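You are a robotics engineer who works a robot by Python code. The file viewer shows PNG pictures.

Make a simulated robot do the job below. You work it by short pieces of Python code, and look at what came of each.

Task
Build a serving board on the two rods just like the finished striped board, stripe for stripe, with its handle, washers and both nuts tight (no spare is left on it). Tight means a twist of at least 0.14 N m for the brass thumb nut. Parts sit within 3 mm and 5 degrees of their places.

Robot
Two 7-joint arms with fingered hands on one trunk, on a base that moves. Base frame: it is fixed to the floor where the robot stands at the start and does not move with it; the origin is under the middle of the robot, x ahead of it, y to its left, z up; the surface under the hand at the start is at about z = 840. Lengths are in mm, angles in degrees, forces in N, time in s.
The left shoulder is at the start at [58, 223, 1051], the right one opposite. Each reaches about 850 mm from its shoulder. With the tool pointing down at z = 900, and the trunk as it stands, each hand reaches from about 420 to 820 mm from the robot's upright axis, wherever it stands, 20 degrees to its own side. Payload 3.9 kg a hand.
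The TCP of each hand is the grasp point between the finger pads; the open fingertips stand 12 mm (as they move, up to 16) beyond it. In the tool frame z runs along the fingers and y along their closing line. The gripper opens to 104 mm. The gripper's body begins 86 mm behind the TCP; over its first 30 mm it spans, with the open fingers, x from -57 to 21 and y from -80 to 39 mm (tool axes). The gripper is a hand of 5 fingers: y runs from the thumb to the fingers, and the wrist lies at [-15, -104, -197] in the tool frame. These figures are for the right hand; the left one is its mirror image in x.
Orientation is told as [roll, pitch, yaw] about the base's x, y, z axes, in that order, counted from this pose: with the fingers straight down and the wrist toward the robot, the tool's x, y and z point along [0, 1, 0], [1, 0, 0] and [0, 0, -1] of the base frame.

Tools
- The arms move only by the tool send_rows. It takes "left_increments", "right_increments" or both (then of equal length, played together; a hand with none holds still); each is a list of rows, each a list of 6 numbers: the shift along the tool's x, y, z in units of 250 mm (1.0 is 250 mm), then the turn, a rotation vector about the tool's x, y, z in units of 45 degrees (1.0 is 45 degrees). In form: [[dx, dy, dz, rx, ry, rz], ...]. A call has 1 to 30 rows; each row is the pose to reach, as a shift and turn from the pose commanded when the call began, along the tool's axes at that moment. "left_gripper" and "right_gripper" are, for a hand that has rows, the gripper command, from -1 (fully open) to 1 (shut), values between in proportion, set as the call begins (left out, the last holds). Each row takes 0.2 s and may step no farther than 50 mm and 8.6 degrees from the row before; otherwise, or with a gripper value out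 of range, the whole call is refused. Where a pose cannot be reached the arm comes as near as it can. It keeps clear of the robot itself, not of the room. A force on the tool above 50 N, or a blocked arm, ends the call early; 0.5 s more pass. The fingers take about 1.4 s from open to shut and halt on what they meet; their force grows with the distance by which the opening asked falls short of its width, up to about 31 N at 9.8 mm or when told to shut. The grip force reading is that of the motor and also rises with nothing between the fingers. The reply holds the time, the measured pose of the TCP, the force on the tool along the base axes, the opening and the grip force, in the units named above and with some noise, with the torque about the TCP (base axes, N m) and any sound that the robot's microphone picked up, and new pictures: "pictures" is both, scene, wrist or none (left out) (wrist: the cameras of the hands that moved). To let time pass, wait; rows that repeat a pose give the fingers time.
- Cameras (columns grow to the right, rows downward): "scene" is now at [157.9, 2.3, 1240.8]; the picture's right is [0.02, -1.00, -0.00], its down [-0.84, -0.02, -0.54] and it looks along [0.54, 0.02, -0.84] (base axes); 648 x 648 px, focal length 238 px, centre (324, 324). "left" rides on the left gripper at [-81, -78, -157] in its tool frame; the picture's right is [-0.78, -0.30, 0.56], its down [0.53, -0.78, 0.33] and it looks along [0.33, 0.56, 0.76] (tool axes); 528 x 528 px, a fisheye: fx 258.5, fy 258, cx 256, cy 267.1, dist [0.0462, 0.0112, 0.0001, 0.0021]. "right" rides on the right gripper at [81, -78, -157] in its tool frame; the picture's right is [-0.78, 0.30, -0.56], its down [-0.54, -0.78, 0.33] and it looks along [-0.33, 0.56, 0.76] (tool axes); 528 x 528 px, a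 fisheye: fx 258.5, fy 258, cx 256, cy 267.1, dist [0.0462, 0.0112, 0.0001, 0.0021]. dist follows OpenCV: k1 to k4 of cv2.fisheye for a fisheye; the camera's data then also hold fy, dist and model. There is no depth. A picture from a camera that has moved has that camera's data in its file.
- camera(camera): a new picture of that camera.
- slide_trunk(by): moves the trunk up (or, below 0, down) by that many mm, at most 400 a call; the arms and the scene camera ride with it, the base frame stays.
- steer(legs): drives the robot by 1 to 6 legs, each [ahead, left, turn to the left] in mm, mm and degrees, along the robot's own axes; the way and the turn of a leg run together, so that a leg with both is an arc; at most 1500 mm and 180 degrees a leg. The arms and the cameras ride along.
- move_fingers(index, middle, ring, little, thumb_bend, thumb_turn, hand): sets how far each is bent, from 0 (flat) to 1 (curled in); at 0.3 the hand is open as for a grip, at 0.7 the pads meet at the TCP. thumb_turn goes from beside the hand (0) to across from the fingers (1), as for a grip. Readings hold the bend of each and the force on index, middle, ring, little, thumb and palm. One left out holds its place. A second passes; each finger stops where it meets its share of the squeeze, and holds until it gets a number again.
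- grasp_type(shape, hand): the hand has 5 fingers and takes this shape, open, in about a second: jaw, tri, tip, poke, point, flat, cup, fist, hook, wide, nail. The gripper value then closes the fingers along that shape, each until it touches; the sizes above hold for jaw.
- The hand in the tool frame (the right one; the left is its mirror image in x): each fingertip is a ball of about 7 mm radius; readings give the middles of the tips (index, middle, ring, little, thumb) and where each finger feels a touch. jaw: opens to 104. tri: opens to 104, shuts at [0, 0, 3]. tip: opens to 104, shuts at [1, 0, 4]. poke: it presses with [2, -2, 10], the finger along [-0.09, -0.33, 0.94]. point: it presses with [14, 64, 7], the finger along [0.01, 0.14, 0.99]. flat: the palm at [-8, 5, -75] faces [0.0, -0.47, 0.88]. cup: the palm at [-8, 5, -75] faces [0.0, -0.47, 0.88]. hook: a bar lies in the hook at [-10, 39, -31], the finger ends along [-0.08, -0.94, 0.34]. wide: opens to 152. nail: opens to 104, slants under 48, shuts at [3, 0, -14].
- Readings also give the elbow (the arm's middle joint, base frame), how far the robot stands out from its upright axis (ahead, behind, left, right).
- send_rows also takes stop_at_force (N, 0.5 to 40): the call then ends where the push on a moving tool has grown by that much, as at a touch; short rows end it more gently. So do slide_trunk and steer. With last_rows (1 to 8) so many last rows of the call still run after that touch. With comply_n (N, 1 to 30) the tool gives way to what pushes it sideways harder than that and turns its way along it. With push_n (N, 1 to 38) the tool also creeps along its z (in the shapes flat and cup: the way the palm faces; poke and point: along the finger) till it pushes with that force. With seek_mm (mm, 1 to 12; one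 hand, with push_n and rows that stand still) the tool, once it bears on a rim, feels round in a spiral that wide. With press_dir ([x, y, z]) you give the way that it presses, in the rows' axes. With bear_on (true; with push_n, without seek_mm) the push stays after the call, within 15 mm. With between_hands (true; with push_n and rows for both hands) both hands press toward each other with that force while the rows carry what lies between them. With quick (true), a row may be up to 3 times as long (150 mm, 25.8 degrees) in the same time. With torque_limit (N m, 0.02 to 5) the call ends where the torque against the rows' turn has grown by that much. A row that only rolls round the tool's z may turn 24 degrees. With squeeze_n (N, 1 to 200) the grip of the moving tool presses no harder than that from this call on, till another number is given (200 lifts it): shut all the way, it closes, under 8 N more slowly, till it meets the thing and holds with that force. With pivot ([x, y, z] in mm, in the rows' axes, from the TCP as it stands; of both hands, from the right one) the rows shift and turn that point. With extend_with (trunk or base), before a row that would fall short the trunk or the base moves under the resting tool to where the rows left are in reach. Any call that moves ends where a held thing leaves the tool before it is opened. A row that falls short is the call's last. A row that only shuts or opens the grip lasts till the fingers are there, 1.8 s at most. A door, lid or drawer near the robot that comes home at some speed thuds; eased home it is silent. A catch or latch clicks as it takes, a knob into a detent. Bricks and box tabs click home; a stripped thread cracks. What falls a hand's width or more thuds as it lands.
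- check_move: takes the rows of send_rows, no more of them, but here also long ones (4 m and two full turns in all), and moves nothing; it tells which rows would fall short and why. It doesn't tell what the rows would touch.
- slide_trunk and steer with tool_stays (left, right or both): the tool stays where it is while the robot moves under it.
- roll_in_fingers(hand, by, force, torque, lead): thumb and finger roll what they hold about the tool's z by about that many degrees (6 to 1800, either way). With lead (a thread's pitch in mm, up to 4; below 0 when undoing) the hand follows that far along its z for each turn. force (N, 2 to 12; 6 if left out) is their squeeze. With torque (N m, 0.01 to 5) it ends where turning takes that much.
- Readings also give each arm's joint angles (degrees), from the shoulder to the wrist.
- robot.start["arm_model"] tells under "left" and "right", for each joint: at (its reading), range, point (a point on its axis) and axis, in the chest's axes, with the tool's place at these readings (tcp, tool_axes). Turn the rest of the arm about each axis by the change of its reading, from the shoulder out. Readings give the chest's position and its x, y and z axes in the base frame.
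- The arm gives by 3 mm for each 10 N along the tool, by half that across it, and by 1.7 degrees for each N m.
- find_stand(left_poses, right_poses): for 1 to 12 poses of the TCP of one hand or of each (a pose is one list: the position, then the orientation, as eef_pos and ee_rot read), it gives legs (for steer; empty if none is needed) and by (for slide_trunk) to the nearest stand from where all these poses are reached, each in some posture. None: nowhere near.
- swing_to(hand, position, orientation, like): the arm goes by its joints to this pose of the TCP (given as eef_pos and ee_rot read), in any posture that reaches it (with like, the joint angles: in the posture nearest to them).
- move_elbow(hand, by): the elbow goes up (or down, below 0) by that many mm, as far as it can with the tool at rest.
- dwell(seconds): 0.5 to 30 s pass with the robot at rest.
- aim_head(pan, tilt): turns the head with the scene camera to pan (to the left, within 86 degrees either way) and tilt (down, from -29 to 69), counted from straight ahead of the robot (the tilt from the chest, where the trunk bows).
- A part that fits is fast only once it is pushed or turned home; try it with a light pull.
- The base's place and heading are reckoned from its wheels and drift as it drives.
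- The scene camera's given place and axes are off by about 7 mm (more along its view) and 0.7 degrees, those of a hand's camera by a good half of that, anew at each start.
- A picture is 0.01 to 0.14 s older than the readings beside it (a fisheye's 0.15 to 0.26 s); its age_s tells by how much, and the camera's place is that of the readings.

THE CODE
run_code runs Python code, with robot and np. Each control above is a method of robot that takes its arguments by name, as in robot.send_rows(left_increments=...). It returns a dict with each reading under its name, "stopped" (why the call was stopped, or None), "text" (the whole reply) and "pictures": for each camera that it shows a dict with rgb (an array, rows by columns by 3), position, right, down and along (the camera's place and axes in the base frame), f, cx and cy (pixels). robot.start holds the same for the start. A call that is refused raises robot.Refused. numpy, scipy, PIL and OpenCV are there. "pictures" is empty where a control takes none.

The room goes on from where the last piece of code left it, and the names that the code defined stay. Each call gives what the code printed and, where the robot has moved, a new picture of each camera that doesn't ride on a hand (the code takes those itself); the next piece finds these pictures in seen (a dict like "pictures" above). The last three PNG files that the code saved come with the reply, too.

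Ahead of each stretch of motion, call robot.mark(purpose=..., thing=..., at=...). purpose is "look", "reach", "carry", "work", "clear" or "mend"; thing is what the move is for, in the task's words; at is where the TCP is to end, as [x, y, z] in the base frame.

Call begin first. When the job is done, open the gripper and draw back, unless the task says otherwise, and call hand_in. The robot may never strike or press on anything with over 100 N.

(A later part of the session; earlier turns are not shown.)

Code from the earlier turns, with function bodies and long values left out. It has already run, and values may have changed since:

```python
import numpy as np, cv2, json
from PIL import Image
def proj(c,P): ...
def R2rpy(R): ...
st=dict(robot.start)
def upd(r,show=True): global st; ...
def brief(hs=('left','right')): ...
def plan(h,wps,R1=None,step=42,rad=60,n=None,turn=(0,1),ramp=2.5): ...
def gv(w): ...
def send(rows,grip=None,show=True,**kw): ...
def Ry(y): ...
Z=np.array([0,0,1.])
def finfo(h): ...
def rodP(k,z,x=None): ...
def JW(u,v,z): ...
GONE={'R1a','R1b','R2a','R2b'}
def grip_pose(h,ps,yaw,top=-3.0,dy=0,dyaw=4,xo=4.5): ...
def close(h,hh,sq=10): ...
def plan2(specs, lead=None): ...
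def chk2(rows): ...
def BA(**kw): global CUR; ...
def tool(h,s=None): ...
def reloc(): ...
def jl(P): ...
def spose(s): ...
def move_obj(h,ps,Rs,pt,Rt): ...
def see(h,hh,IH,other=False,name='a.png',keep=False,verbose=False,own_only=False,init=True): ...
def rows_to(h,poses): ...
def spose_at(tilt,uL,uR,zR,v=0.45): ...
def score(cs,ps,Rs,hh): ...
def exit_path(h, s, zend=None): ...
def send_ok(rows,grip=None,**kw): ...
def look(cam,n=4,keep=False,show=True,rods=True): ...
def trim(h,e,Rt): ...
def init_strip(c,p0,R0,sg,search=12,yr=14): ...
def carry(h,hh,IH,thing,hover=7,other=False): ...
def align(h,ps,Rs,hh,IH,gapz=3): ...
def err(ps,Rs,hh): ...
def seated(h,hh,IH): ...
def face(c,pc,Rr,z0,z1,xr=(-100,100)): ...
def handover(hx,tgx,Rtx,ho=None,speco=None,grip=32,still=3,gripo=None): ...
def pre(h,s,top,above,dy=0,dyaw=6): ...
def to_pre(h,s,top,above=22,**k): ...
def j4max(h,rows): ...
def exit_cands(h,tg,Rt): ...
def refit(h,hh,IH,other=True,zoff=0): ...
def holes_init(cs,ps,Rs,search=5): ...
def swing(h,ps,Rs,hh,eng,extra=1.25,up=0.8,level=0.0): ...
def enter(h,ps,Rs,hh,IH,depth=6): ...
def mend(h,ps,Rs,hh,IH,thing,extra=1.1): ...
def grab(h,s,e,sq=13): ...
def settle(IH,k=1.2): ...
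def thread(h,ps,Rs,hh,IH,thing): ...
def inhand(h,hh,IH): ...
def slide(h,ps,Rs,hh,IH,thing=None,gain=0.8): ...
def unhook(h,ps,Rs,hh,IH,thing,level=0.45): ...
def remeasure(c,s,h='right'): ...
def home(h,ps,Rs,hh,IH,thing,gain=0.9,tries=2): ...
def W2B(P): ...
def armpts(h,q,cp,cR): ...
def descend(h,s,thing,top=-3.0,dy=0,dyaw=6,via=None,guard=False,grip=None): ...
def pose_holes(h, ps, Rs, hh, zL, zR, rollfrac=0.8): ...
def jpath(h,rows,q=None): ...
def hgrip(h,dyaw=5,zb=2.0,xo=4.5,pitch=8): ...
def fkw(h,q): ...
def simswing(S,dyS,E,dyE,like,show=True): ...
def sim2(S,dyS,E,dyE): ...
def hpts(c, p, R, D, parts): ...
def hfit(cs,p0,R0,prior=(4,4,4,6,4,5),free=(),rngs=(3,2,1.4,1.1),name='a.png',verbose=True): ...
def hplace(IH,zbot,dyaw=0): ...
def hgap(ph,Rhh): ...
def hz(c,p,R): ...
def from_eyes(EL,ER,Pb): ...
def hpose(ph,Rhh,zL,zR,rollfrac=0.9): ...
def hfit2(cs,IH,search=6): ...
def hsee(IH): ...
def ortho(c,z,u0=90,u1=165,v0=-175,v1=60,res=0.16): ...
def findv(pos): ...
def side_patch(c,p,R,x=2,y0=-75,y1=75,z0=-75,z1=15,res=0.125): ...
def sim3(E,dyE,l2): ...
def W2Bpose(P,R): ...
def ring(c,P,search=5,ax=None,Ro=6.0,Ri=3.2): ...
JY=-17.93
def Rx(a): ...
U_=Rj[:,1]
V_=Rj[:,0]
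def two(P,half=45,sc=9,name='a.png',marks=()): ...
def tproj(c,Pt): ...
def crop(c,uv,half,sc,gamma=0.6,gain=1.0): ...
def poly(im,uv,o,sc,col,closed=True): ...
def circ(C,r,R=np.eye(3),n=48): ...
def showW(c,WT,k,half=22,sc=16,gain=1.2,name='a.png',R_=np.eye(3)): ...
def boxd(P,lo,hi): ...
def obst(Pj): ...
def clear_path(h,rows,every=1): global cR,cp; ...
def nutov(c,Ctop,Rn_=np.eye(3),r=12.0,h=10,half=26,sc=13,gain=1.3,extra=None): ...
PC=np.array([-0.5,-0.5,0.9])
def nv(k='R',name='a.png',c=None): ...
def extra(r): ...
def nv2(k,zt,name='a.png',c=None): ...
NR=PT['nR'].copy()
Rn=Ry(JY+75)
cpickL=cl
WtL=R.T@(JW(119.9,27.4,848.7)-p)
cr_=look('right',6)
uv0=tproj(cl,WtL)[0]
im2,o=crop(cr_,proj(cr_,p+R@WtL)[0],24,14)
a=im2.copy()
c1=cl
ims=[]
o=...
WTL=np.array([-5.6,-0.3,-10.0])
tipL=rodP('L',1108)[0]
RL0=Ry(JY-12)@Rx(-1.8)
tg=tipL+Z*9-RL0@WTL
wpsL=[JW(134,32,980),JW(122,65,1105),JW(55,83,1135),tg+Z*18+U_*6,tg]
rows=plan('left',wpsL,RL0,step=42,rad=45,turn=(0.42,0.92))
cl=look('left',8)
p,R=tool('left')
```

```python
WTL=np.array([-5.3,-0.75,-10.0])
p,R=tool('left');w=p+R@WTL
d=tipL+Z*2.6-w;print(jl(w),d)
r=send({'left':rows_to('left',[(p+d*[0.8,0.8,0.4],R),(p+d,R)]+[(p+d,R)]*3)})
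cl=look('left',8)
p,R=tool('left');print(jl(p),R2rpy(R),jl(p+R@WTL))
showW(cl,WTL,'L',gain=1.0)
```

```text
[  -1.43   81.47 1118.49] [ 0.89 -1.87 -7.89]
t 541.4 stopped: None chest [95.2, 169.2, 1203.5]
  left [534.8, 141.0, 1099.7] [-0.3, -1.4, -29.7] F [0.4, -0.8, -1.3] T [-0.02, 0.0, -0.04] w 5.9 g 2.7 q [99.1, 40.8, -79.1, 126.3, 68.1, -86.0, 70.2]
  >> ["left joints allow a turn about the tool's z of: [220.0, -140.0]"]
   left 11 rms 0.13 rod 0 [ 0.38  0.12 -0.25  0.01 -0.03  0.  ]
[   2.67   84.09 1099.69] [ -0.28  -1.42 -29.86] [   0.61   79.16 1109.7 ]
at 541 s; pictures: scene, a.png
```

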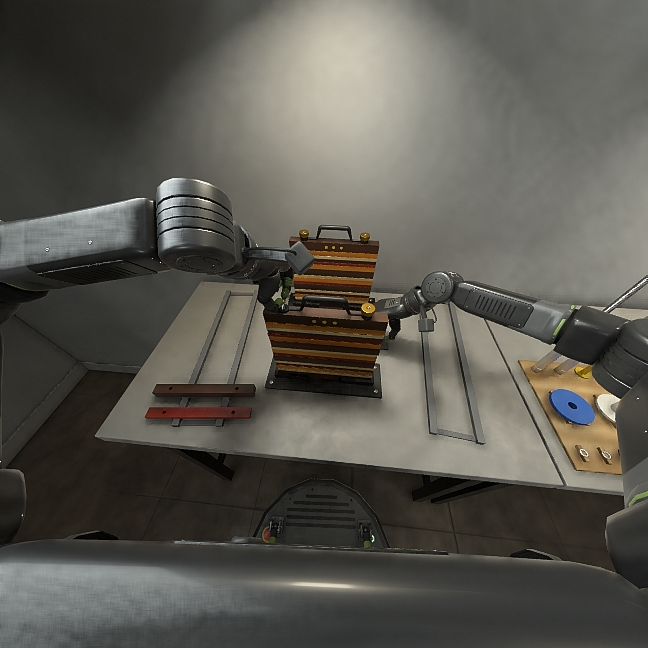

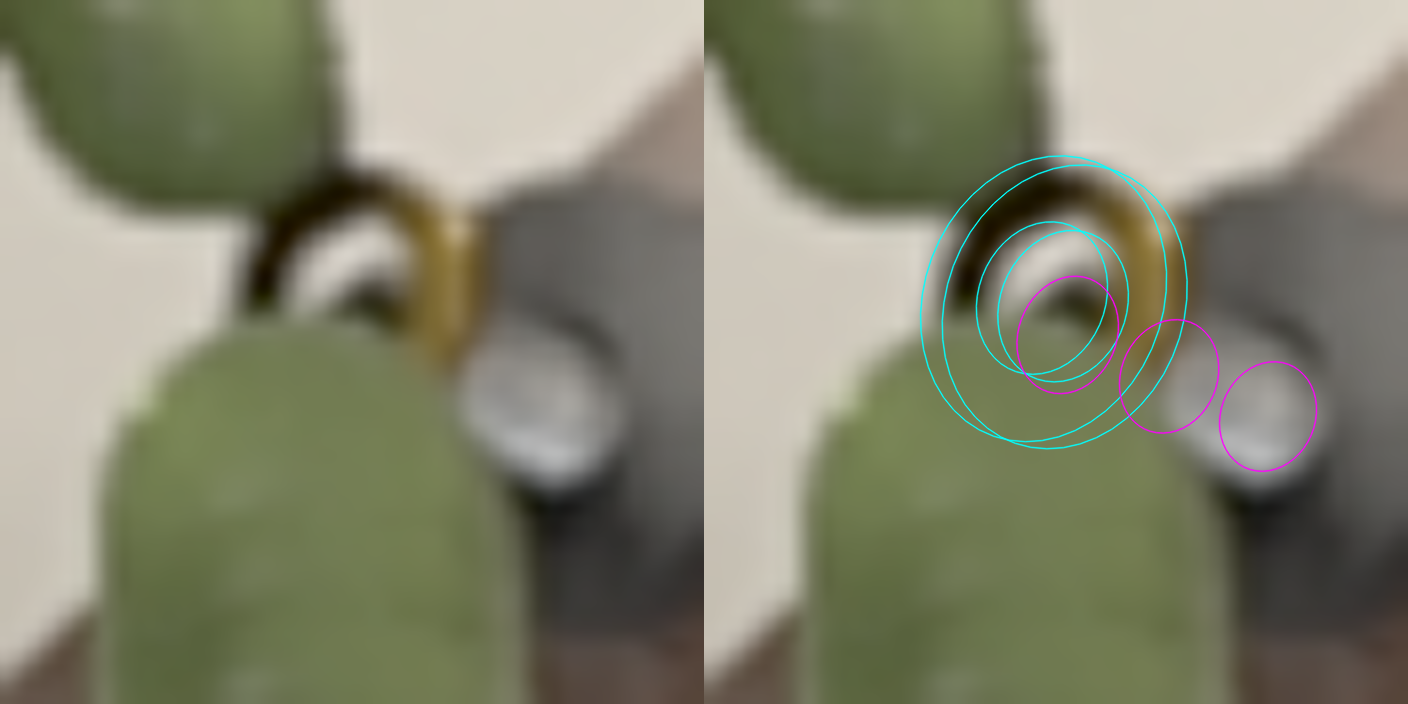

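```python
p,R=tool('left');w=p+R@WTL
d=(tipL-w)*[1,1,0]*1.1
poses=[(p+d-Z*s,R) for s in (0.2,0.8,1.5,2.2)]
r=send({'left':rows_to('left',poses+[poses[-1]]*3)},stop_at_force=1.6)
if st['stopped']: upd(robot.dwell(seconds=0.5))
cl=look('left',8)
p,R=tool('left');print(jl(p),R2rpy(R),jl(p+R@WTL));finfo('left')
showW(cl,WTL,'L',gain=1.0)
```

```text
t 543.0 stopped: None chest [95.3, 169.2, 1203.5]
  left [533.3, 142.0, 1098.2] [-0.3, -1.5, -29.8] F [0.0, 0.6, 0.6] T [-0.01, 0.02, 0.01] w 5.9 g 3.0 q [98.8, 41.1, -79.2, 126.6, 67.9, -85.8, 70.2]
  >> ["left joints allow a turn about the tool's z of: [220.0, -140.0]"]
   left 11 rms 0.13 rod 0 [-0.12 -0.75  0.1  -0.03 -0.04 -0.05]
[   1.85   84.52 1098.5 ] [ -0.28  -1.52 -29.89] [  -0.24   79.59 1108.5 ]
  bend [0.75, 0.97, 0.99, 1.0, 0.5, 1.0] ff [2.6, 0.0, 0.1, 0.0, 2.5, 0.0] 
  tips [[-4.4, 9.7, -13.5], [7.8, -2.9, -54.5], [24.8, -5.6, -61.5], [35.8, -6.5, -66.8], [-1.5, -11.5, -15.5]] 
  touch [[-2.8, 3.9, -7.3], None, None, None, [-3.0, -7.1, -7.4]] nail
at 543 s; pictures: scene, a.png
```

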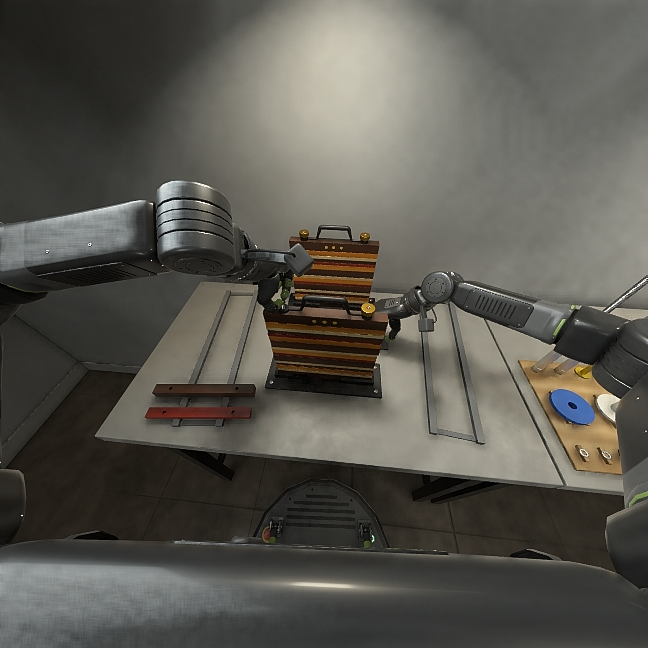

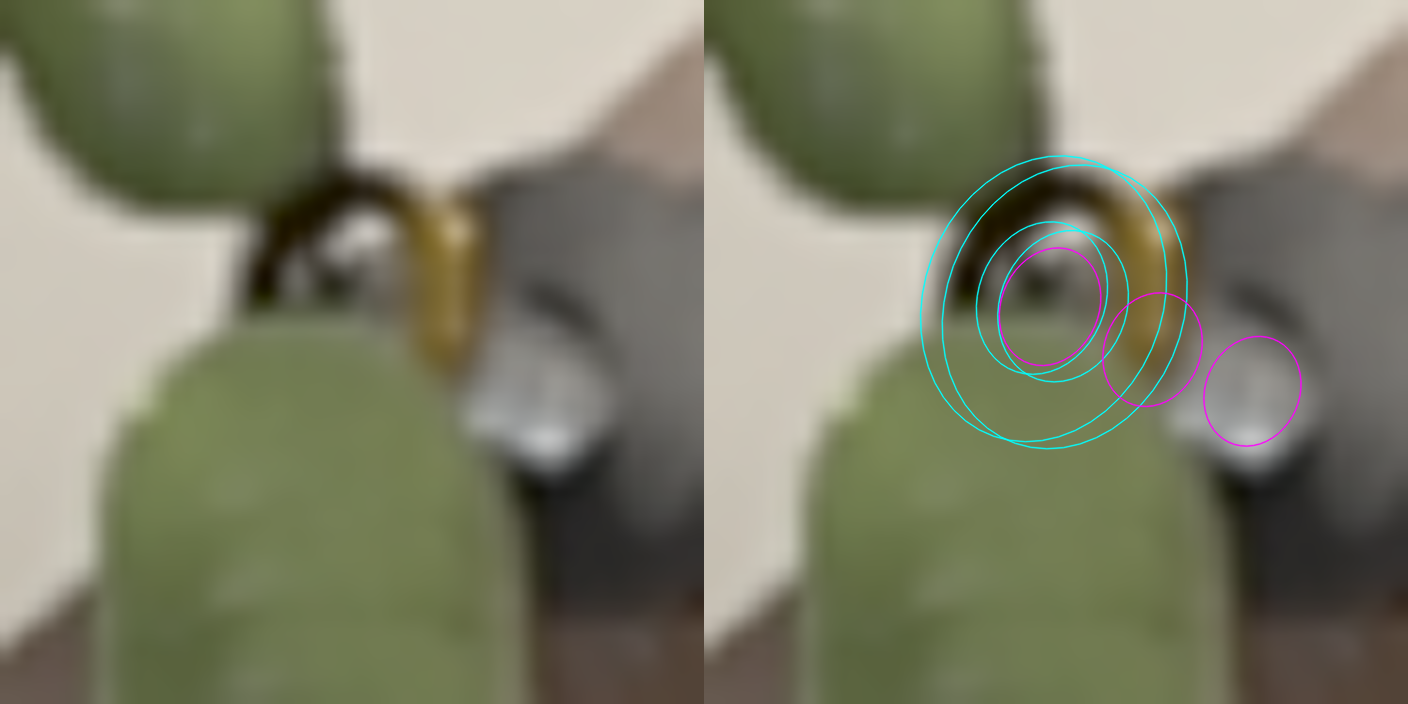

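```python
p,R=tool('left')
d=0.15*U_+0.25*V_
poses=[(p+d-Z*s,R) for s in (0.8,1.6,2.4,3.2,4.2,5.2,6.2)]
r=send({'left':rows_to('left',poses+[poses[-1]]*3)},stop_at_force=1.6)
if st['stopped']: upd(robot.dwell(seconds=0.5))
cl=look('left',8)
p,R=tool('left');print(jl(p),R2rpy(R),jl(p+R@WTL));finfo('left')
showW(cl,WTL,'L',gain=1.0)
```

```text
t 545.2 stopped: None chest [95.2, 169.2, 1203.5]
  left [534.1, 143.2, 1091.1] [-0.3, -1.3, -29.6] F [0.2, -0.7, 0.9] T [-0.02, 0.02, -0.02] w 5.9 g 3.5 q [98.0, 41.2, -79.7, 127.0, 66.8, -85.5, 70.6]
  >> ["left joints allow a turn about the tool's z of: [220.0, -140.0]"]
   left 11 rms 0.12 rod 0 [ 0.59 -0.63  0.09  0.13 -0.02  0.02]
[   2.2    85.13 1091.05] [ -0.31  -1.4  -29.85] [   0.15   80.21 1101.05]
  bend [0.75, 0.97, 0.99, 1.0, 0.5, 1.0] ff [2.6, 0.0, 0.0, 0.0, 2.6, 0.0] 
  tips [[-4.4, 9.7, -13.5], [7.8, -2.9, -54.5], [24.8, -5.6, -61.5], [35.8, -6.5, -66.8], [-1.5, -11.5, -15.5]] 
  touch [[-2.1, 3.9, -7.1], None, None, None, [-3.0, -6.9, -6.8]] nail
at 545 s; pictures: scene, a.png
```

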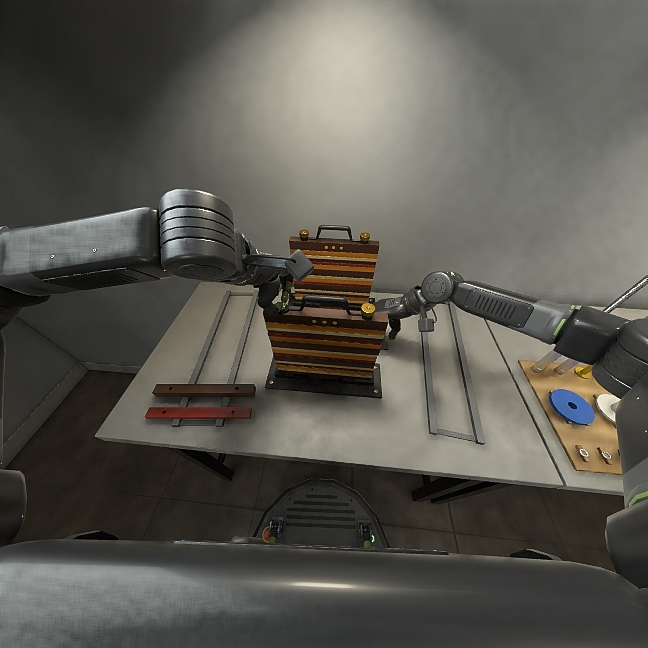

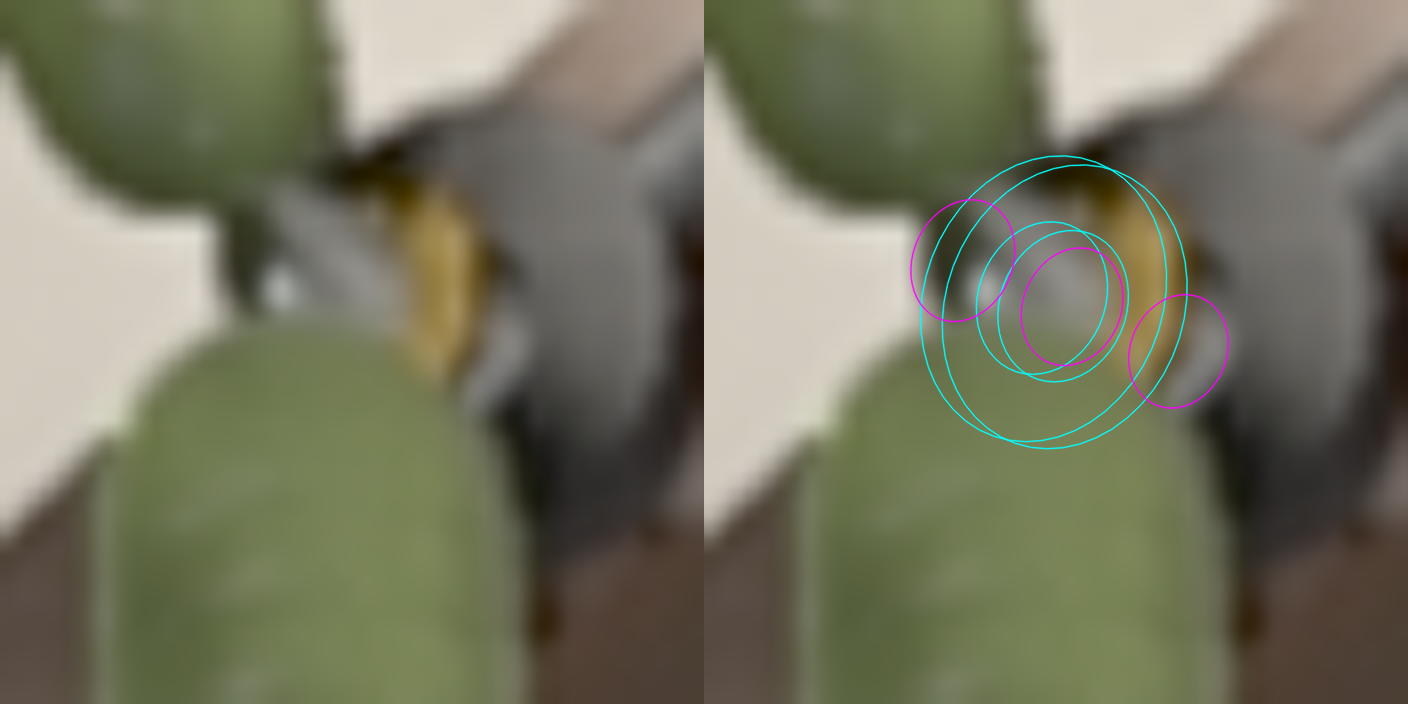

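```python
cr_=look('right',8)
p2,R2=tool('right');print('R',jl(p2),R2rpy(R2))
Image.fromarray(nutov(cr_,NR,r=12.5)).save('b.png')
GONE.add('nR')
tr=NR-Rn@PC;tr[2]=858.8
p,R=tool('left')
tl=JW(20,330,1130)
specs={'left':dict(wps=[p+Z*50,tl],R1=Ry(JY-35),step=45,rad=25,turn=(0.25,1)),
       'right':dict(wps=[np.r_[tr[:2],874],tr],R1=Rn,step=8,rad=5)}
rows=plan2(specs,lead={'left':3,'right':3})
rows={h:r_+[r_[-1]]*2 for h,r_ in rows.items()}
print(len(rows['left']));clear_path('left',rows['left'],2)
robot.mark(purpose='clear',thing='left washer',at=tl.round(0).tolist())
r=send_ok(rows,{'left':gv(26)})
finfo('right')
cr_=look('right',8);cl=look('left',6)
p,R=tool('right');print(jl(p),R2rpy(R),R.T@(NR-p))
Image.fromarray(nutov(cr_,NR,r=12.5,half=30,sc=11)).save('a.png')
im,o=crop(cl,proj(cl,rodP('L',1095)[0])[0],22,14,gamma=0.7)
a=im.copy();poly(im,proj(cl,circ(rodP('L',1093.2)[0],6)),o,14,(0,255,255));poly(im,proj(cl,circ(rodP('L',1108)[0],2.5)),o,14,(255,0,255))
Image.fromarray(np.hstack([a,im])).save('c.png')
```

```text
right 6 rms 0.18 rod 0 [ 0.52  2.   -0.51 -0.03 -0.03 -0.02]
R [ 118.5  -144.46  881.85] [-0.2   0.25 56.85]
14
[   2.   85. 1091.] q [ 98.  41. -80. 127.  67. -85.  70.] e0.0 fore 199 cam 148 body 50 elbow [-156.  417. 1237.]
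[   2.   85. 1091.] q [ 98.  41. -80. 127.  67. -85.  70.] e0.0 fore 199 cam 148 body 50 elbow [-156.  417. 1237.]
[   2.   89. 1131.] q [102.  41. -76. 124.  73. -88.  68.] e0.0 fore 233 cam 182 body 66 elbow [-158.  416. 1257.]
[   8.  167. 1137.] q [100.  56. -73. 123.  79. -81.  48.] e0.0 fore 266 cam 199 body 86 elbow [-219.  472. 1239.]
[  14.  249. 1134.] q [ 96.  68. -71. 117.  90. -75.  21.] e0.0 fore 315 cam 230 body 124 elbow [-279.  505. 1222.]
[  19.  318. 1131.] q [ 94.  74. -70. 107.  99. -74.  -2.] e0.0 fore 364 cam 277 body 170 elbow [-310.  516. 1215.]
[  20.  330. 1130.] q [ 93.  75. -70. 105. 101. -75.  -6.] e0.0 fore 374 cam 286 body 179 elbow [-314.  516. 1214.]
t 549.8 stopped: None chest [94.3, 170.8, 1207.3]
  left [626.0, 370.9, 1131.6] [0.3, -0.2, -53.0] F [-0.2, 0.0, 0.2] T [0.01, -0.01, 0.0] w 26.0 g 0.1 q [90.7, 74.6, -66.8, 105.6, 100.1, -74.9, -6.4]
  right [577.1, -105.6, 859.3] [0.2, -0.3, 57.0] F [0.8, -0.6, -0.8] T [-0.01, 0.01, 0.01] w 38.5 g 0.1 q [76.0, 42.7, -93.8, 82.3, 106.5, -44.4, -43.9]
  >> ["left joints allow a turn about the tool's z of: [150.0, -190.0]", "right joints allow a turn about the tool's z of: [20.0, -130.0]"]
  bend [0.54, 0.93, 0.95, 0.96, 0.56, 1.0] ff [0.1, 0.0, 0.1, 0.1, 0.1, 0.1] 
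  tips [[0.0, 27.1, 4.0], [-7.7, -4.3, -46.9], [-24.8, -8.0, -56.3], [-36.7, -7.7, -62.1], [0.8, -28.1, 2.8]] 
  touch None tip
   right 4 rms 0.05 rod 0 [-1.34  2.14 -1.72 -0.03 -0.02 -0.12]
   left 12 rms 0.18 rod 0 [-0.69  0.12  0.5   0.04  0.02  0.04]
[ 117.29 -140.53  859.12] [ 0.15 -0.23 56.92] [-1.61 -1.67 -2.02]
at 550 s; pictures: scene, b.png, a.png, c.png
```

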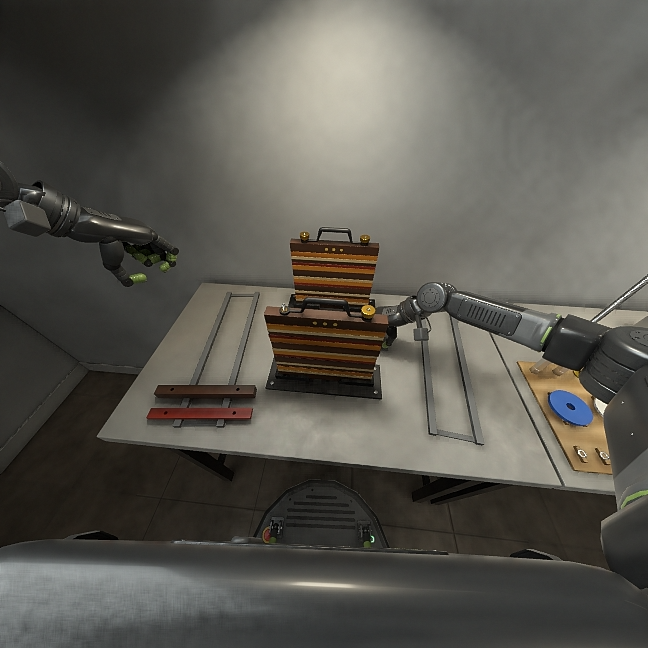

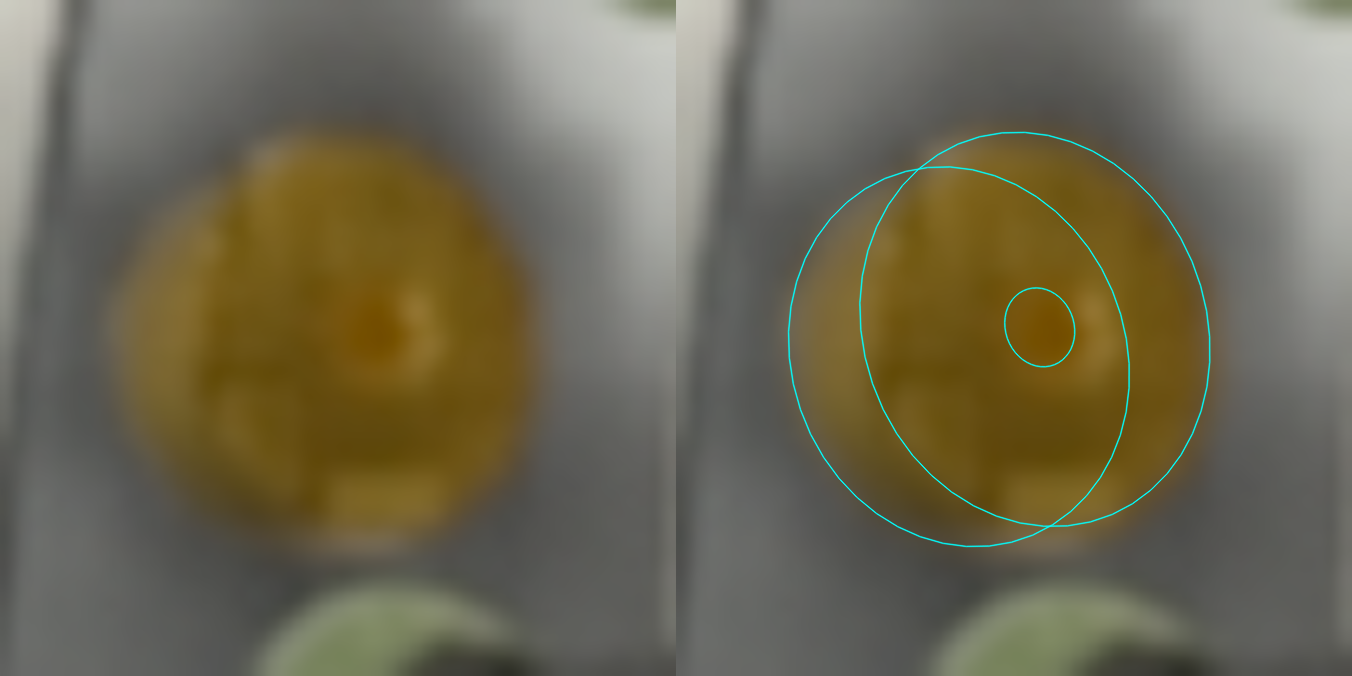

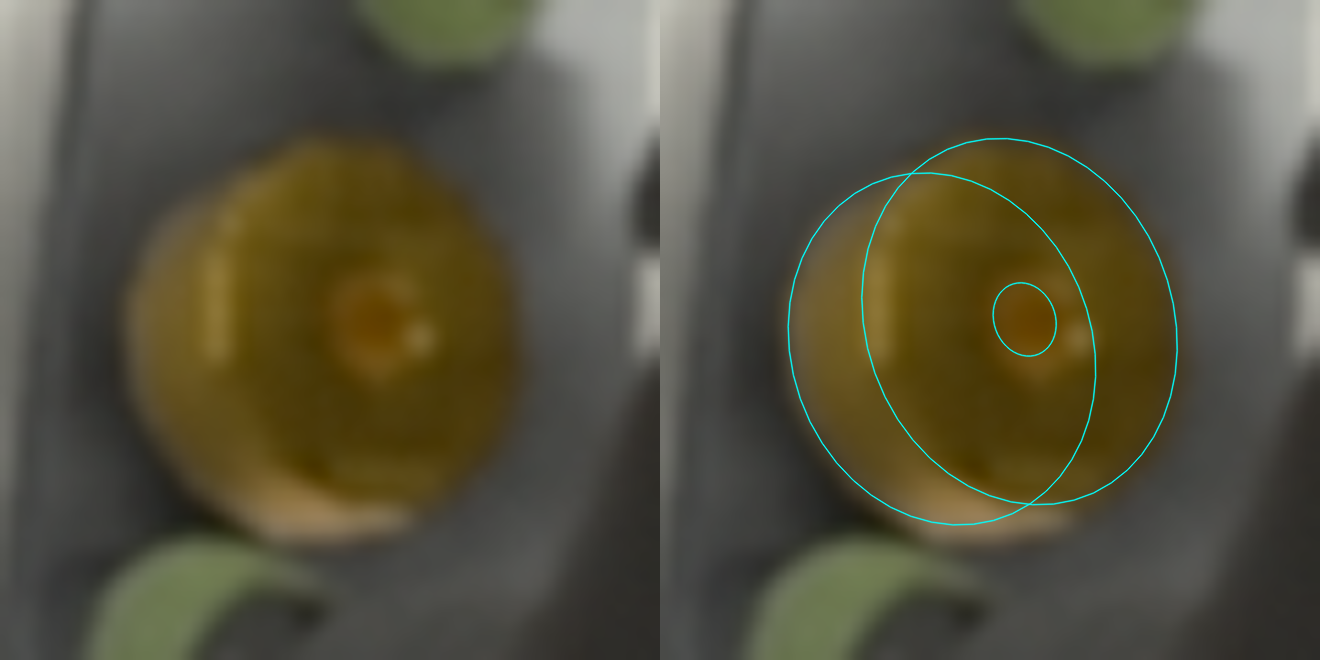

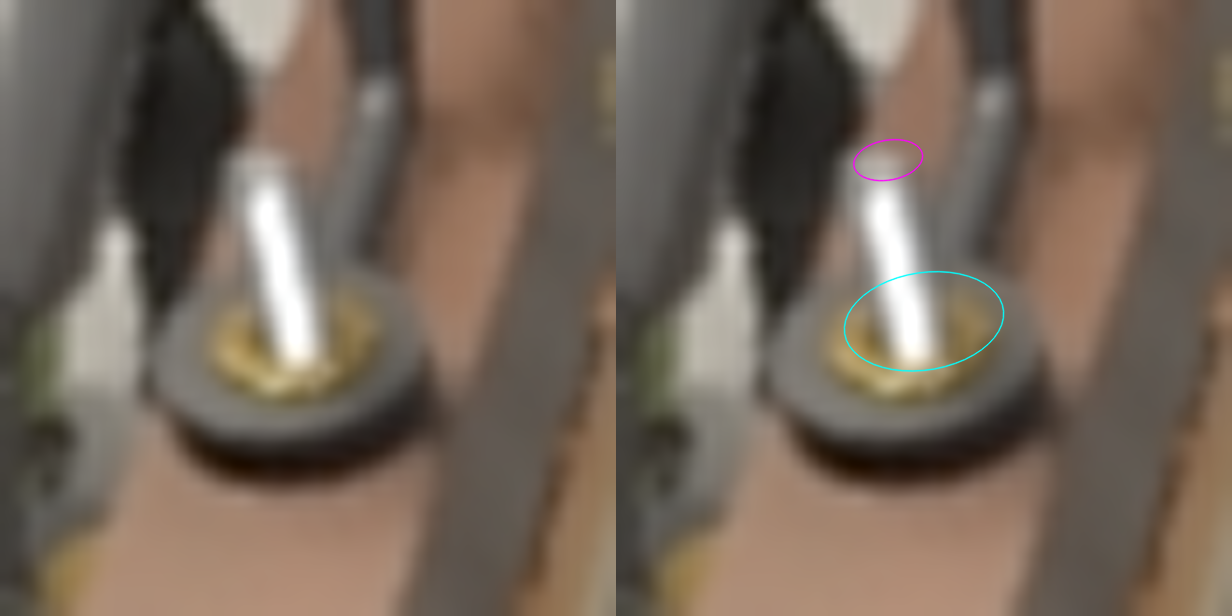

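```python
p,R=tool('right')
robot.mark(purpose='reach',thing='brass thumb nut for the left rod',at=p.round(0).tolist())
r=send({'right':[[-1.4/250,-1.3/250,0.9/250,0,0,0]]*4},{'right':1},squeeze_n=8)
finfo('right')
cgrip=look('right',8)
p,R=tool('right');print(jl(p),R2rpy(R),R.T@(NR-p))
Image.fromarray(nutov(cgrip,NR,r=12.5,half=30,sc=11)).save('b.png')
NT=R.T@(NR-p)
R0_=Ry(JY+30)
tg=tipL+Z*(14.2+6)-R0_@NT;print(jl(tg))
wps=[JW(118,-140,960),JW(115,-90,1110),JW(80,40,1155),tg+Z*24+U_*8,tg]
rows=plan('right',wps,R0_,step=46,rad=50,turn=(0.4,0.9))
print(len(rows),chk2({'right':rows})[:100]);clear_path('right',rows,2)
ex=rows_to('right',[(tg-Z*20,Ry(JY+a)) for a in (30,15,0,-15,-30,-45,-60)])
print(np.round(jpath('right',rows+ex)[-7:]))
```

```text
t 551.1 stopped: None chest [94.1, 170.9, 1207.3]
  right [576.0, -108.4, 858.5] [0.2, -0.3, 57.0] F [-0.4, -0.2, 2.1] T [0.0, 0.02, 0.01] w 17.7 g 7.8 q [75.8, 42.7, -93.6, 81.9, 106.7, -44.5, -44.4]
  >> ["right joints allow a turn about the tool's z of: [20.0, -130.0]"]
  bend [0.63, 0.95, 0.97, 0.98, 0.62, 1.0] ff [8.6, 0.0, 0.0, 0.0, 7.9, 0.0] 
  tips [[-0.2, 15.1, 4.1], [-8.4, -3.6, -50.0], [-25.4, -5.9, -58.1], [-36.3, -8.0, -64.5], [-0.7, -19.9, 3.1]] 
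  touch [[1.2, 12.3, 6.4], None, None, None, [0.3, -14.4, 4.6]] tip
   right 5 rms 0.12 rod 0 [-0.19  1.32 -0.7  -0.03  0.02 -0.1 ]
[ 118.39 -142.23  858.53] [ 0.12 -0.25 56.9 ] [-0.11 -0.32 -2.59]
[   0.21   80.22 1125.61]
14 every row is in reach
right fingertips at the last pose, as now bent (base frame): [[546.0, 143.0, 1
[ 118. -142.  871.] q [ 77.  43. -93.  83. 107. -46. -44.] e0.0 fore 158 cam 77 body 62 elbow [-116. -439. 1144.]
[ 118. -139.  940.] q [ 84.  45. -92.  87. 108. -51. -38.] e0.0 fore 163 cam 75 body 62 elbow [-117. -447. 1176.]
[ 117. -120. 1019.] q [ 92.  43. -90.  89. 109. -58. -32.] e0.0 fore 191 cam 105 body 63 elbow [-110. -440. 1212.]
[ 114.  -90. 1094.] q [102.  40. -90.  91. 106. -60. -13.] e0.0 fore 218 cam 146 body 60 elbow [-105. -426. 1255.]
[  97.  -22. 1133.] q [110.  32. -94.  95.  95. -59.  19.] e0.0 fore 216 cam 163 body 57 elbow [ -91. -384. 1299.]
[  62.   47. 1152.] q [117.  20. -96.  98.  87. -64.  50.] e0.0 fore 221 cam 187 body 64 elbow [ -85. -321. 1341.]
[   6.   79. 1136.] q [120.  14. -97. 105.  82. -68.  70.] e0.0 fore 217 cam 201 body 52 elbow [ -86. -288. 1359.]
[[ 117.   14.  -99.  108.   78.  -66.   75.    0.]
 [ 120.    9. -100.  107.   78.  -74.   90.    0.]
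 [ 121.    4. -101.  103.   81.  -82.  104.    0.]
 [ 122.   -1. -102.   98.   86.  -89.  115.    0.]
 [ 123.   -6. -103.   92.   92.  -96.  125.    0.]
 [ 122.  -10. -104.   84.   97. -102.  135.    0.]
 [ 121.  -14. -106.   76.  103. -108.  144.    0.]]
at 551 s; pictures: scene, b.png
```

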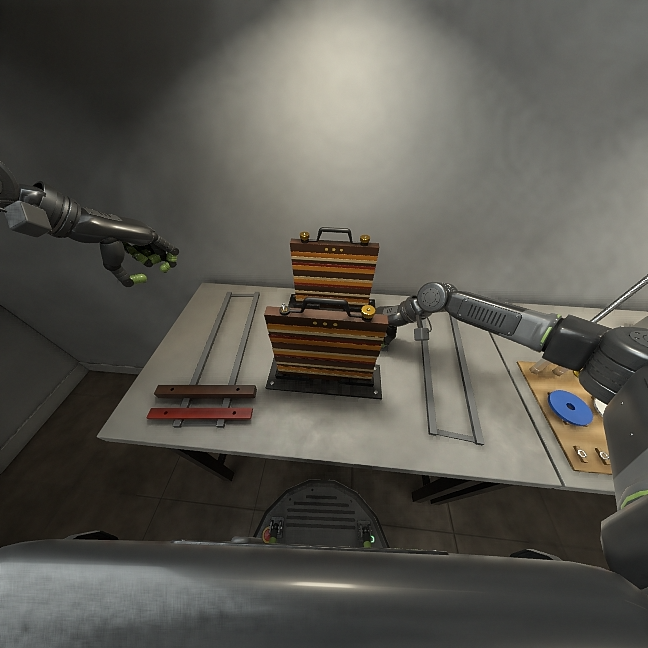

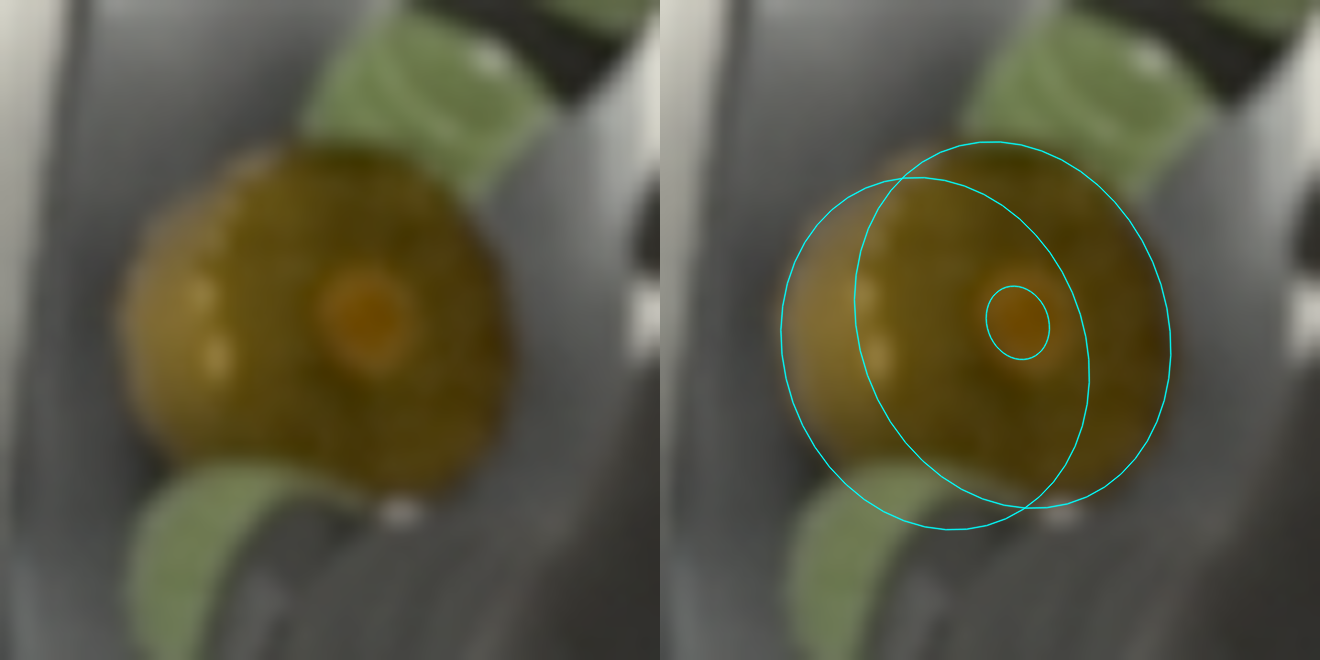

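```python
NT=np.array([-0.6,0.0,-2.7])
tg=tipL+Z*(14.2+6)-R0_@NT
wps=[JW(118,-140,960),JW(115,-90,1110),JW(80,45,1155),tg+Z*24+U_*8,tg]
rows=plan('right',wps,R0_,step=34,rad=50,turn=(0.4,0.9),ramp=3.5)
robot.mark(purpose='carry',thing='brass thumb nut for the left rod',at=tg.round(0).tolist())
r=send_ok({'right':rows+[rows[-1]]*3})
finfo('right')
cr_=look('right',8);cl=look('left',6)
p,R=tool('right');print(jl(p),R2rpy(R),jl(p+R@NT))
nv('L')
cl2=dict(cl);cl2['tool']=(p,R);nv('L','b.png',cl2)
Image.fromarray(np.hstack([cr_['rgb'],cl['rgb']]).astype(np.uint8)).save('c.png')
```

```text
t 555.5 stopped: None chest [94.9, 172.6, 1207.0]
  right [531.8, 139.9, 1126.1] [-0.3, 0.2, 12.2] F [-0.6, 0.2, -0.1] T [-0.01, -0.03, -0.01] w 17.7 g 7.6 q [121.2, 13.6, -99.7, 107.2, 82.0, -65.5, 72.9]
  >> ["right joints allow a turn about the tool's z of: [110.0, -150.0]"]
  bend [0.63, 1.0, 1.0, 1.0, 0.63, 1.0] ff [8.0, 0.0, 0.0, 0.0, 8.1, 0.0] 
  tips [[1.0, 15.0, 4.5], [-8.6, -2.7, -58.8], [-25.2, -4.7, -64.3], [-36.8, -6.2, -70.6], [-0.7, -19.9, 3.1]] 
  touch [[1.1, 12.2, 3.3], None, None, None, [0.0, -12.8, 3.3]] tip
   right 8 rms 0.15 rod 0 [-0.45  1.08  0.65  0.08 -0.05  0.02]
   left 12 rms 0.19 rod 0 [ 0.12 -0.22  0.32  0.08 -0.    0.02]
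[   0.2    81.97 1124.96] [-0.22  0.15 12.08] [   0.5    81.46 1127.66]
at 556 s; pictures: scene, a.png, b.png, c.png
```

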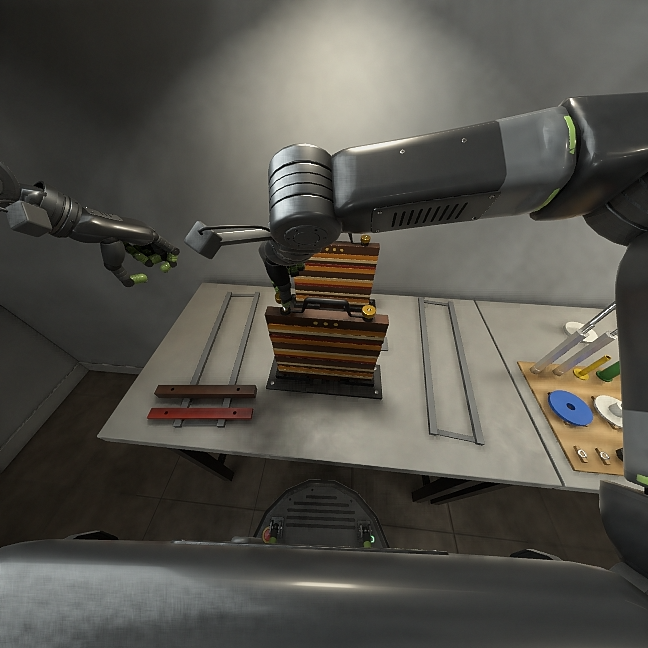

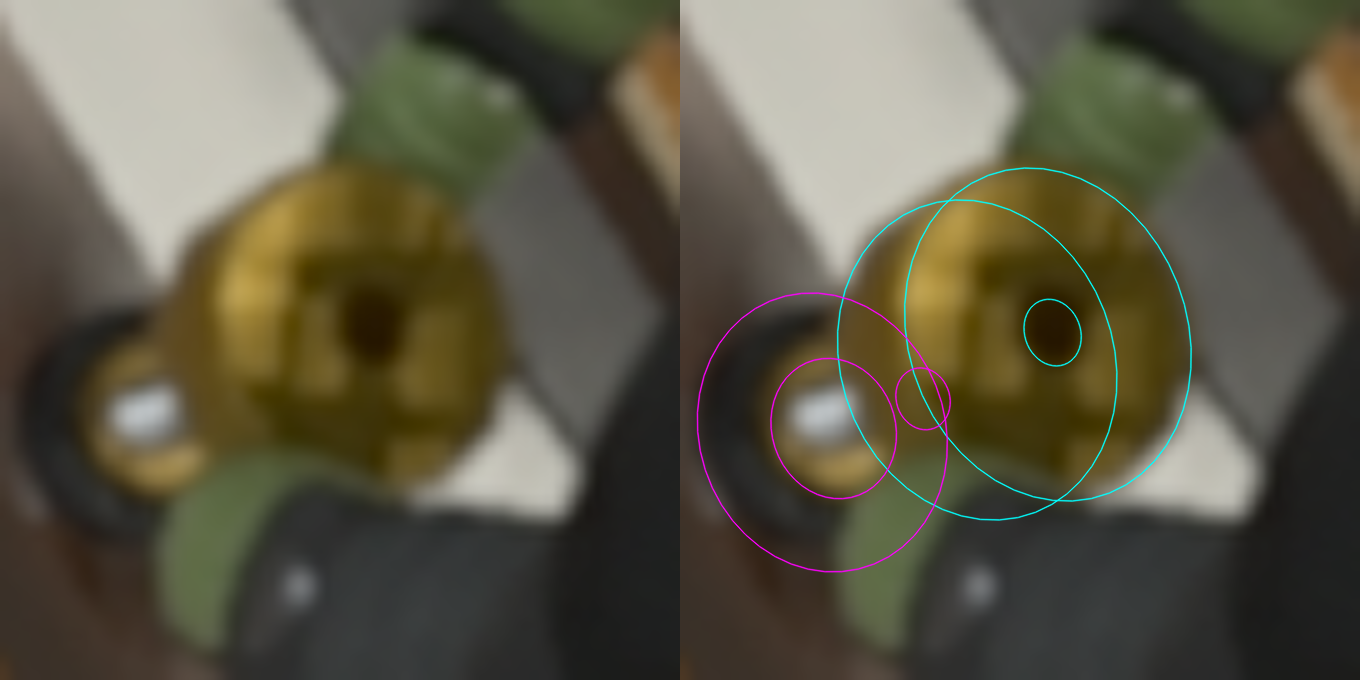

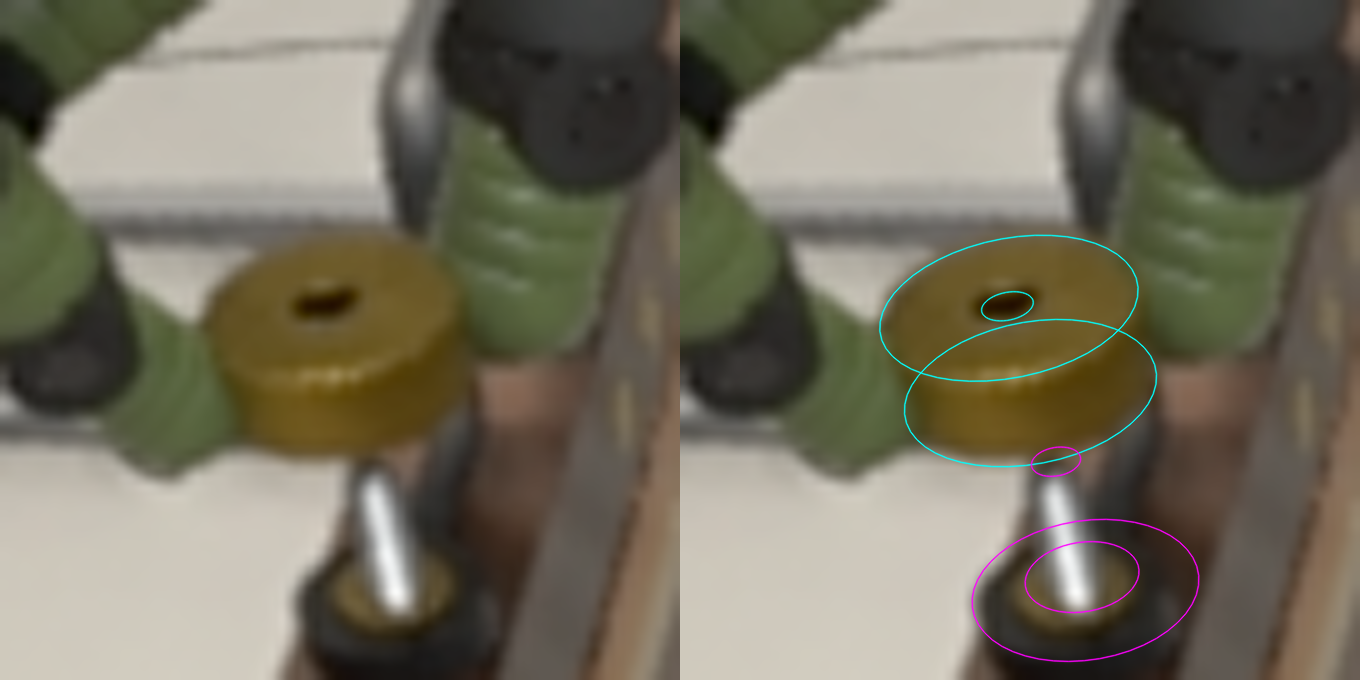

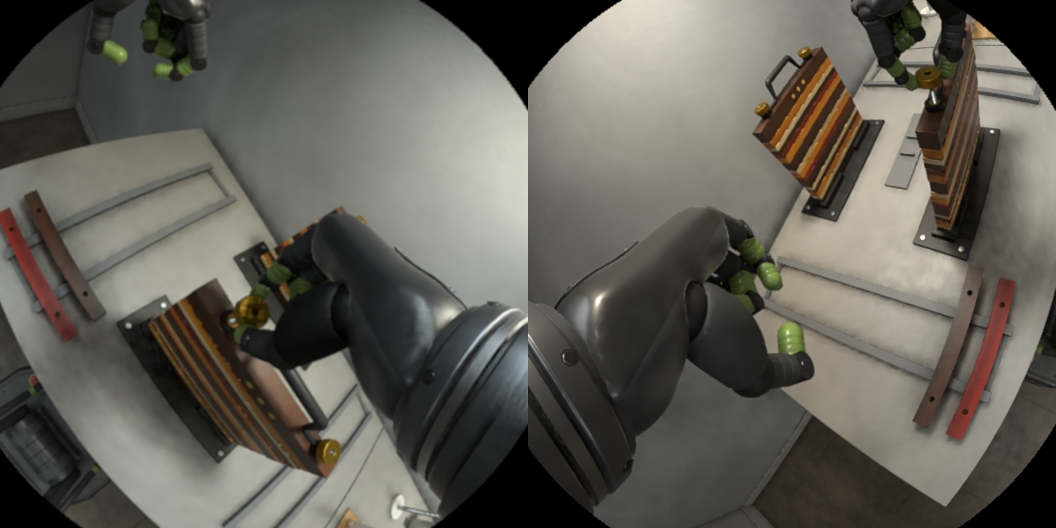

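```python
p,R=tool('right')
d=-0.2*U_-1.7*V_
poses=[(p+d-Z*s,R) for s in (1.5,3.2,4.4)]
r=send({'right':rows_to('right',poses+[poses[-1]]*3)})
cr_=look('right',8);cl=look('left',6)
p,R=tool('right');print(jl(p),R2rpy(R),jl(p+R@NT))
nv('L');cl2=dict(cl);cl2['tool']=(p,R);nv('L','b.png',cl2)
off=jl(p+R@NT)[:2]-[0.3,80]
if np.linalg.norm(off)<1.3:
    d=-off[0]*U_-off[1]*V_
    poses=[(p+d-Z*s,R) for s in (0.5,1.5,2.5,3.5,5,6.5,8,9,10,11,12,13,14)]
    r=send({'right':rows_to('right',poses+[poses[-1]]*3)},stop_at_force=2.0)
    if st['stopped']: upd(robot.dwell(seconds=0.5),False);brief(['right'])
    cr_=look('right',8);cl=look('left',6)
    p,R=tool('right');print(jl(p),R2rpy(R),jl(p+R@NT));finfo('right')
    nv('L');cl2=dict(cl);cl2['tool']=(p,R);nv('L','b.png',cl2)
```

```text
t 556.8 stopped: None chest [94.8, 172.5, 1207.0]
  right [531.5, 137.7, 1120.9] [-0.3, 0.2, 12.2] F [0.1, -0.1, -0.3] T [0.01, 0.02, 0.0] w 17.7 g 8.1 q [120.9, 13.9, -100.0, 107.7, 81.3, -65.4, 73.3]
  >> ["right joints allow a turn about the tool's z of: [110.0, -160.0]"]
   right 8 rms 0.17 rod 0 [-0.16  0.52 -0.63  0.07 -0.06  0.04]
   left 12 rms 0.19 rod 0 [-0.11 -0.1   0.37  0.07  0.01 -0.01]
[   0.12   80.11 1121.05] [-0.21  0.17 12.07] [   0.42   79.6  1123.75]
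t 560.2 stopped: stopped in row 15 (right hand): the force on the tool changed by as much as was asked; the commanded pose now lies on the row's line, as far along as the tool got chest [94.8, 172.5, 1207.0]
  right [532.3, 138.5, 1107.4] [-0.3, 0.1, 12.2] F [-0.1, 0.7, 1.4] T [0.01, -0.02, -0.01] w 19.5 g 7.2 q [119.6, 13.7, -100.9, 108.6, 79.2, -64.8, 74.9]
  >> ["right joints allow a turn about the tool's z of: [120.0, -170.0]", "stopped in row 15 (right hand): the force on the tool changed by as much as was asked; the commanded pose now lies on the row's line, as far along as the tool got"]
t 560.8 stopped: None chest [94.8, 172.5, 1207.0]
  right [532.3, 138.5, 1107.4] [-0.3, 0.1, 12.2] F [-0.4, -0.7, -0.1] T [0.02, 0.0, -0.01] w 19.5 g 7.8 q [119.6, 13.7, -100.9, 108.6, 79.2, -64.8, 74.9]
   right 7 rms 0.09 rod 0 [-0.07  1.64 -0.97  0.05 -0.06  0.06]
   left 12 rms 0.21 rod 0 [-0.18 -0.14  0.33  0.06  0.   -0.  ]
[  -0.01   80.08 1107.47] [-0.21  0.07 12.04] [   0.28   79.57 1110.17]
  bend [0.63, 1.0, 1.0, 1.0, 0.62, 1.0] ff [8.0, 0.0, 0.0, 0.0, 8.0, 0.1] 
  tips [[-0.3, 15.9, 4.0], [-8.6, -2.7, -58.8], [-25.2, -4.8, -66.2], [-36.8, -6.2, -70.6], [-0.7, -19.9, 3.1]] 
  touch [[0.2, 10.9, 4.4], None, None, None, [0.1, -12.8, 2.0]] tip
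at 561 s; pictures: scene, a.png, b.png
```

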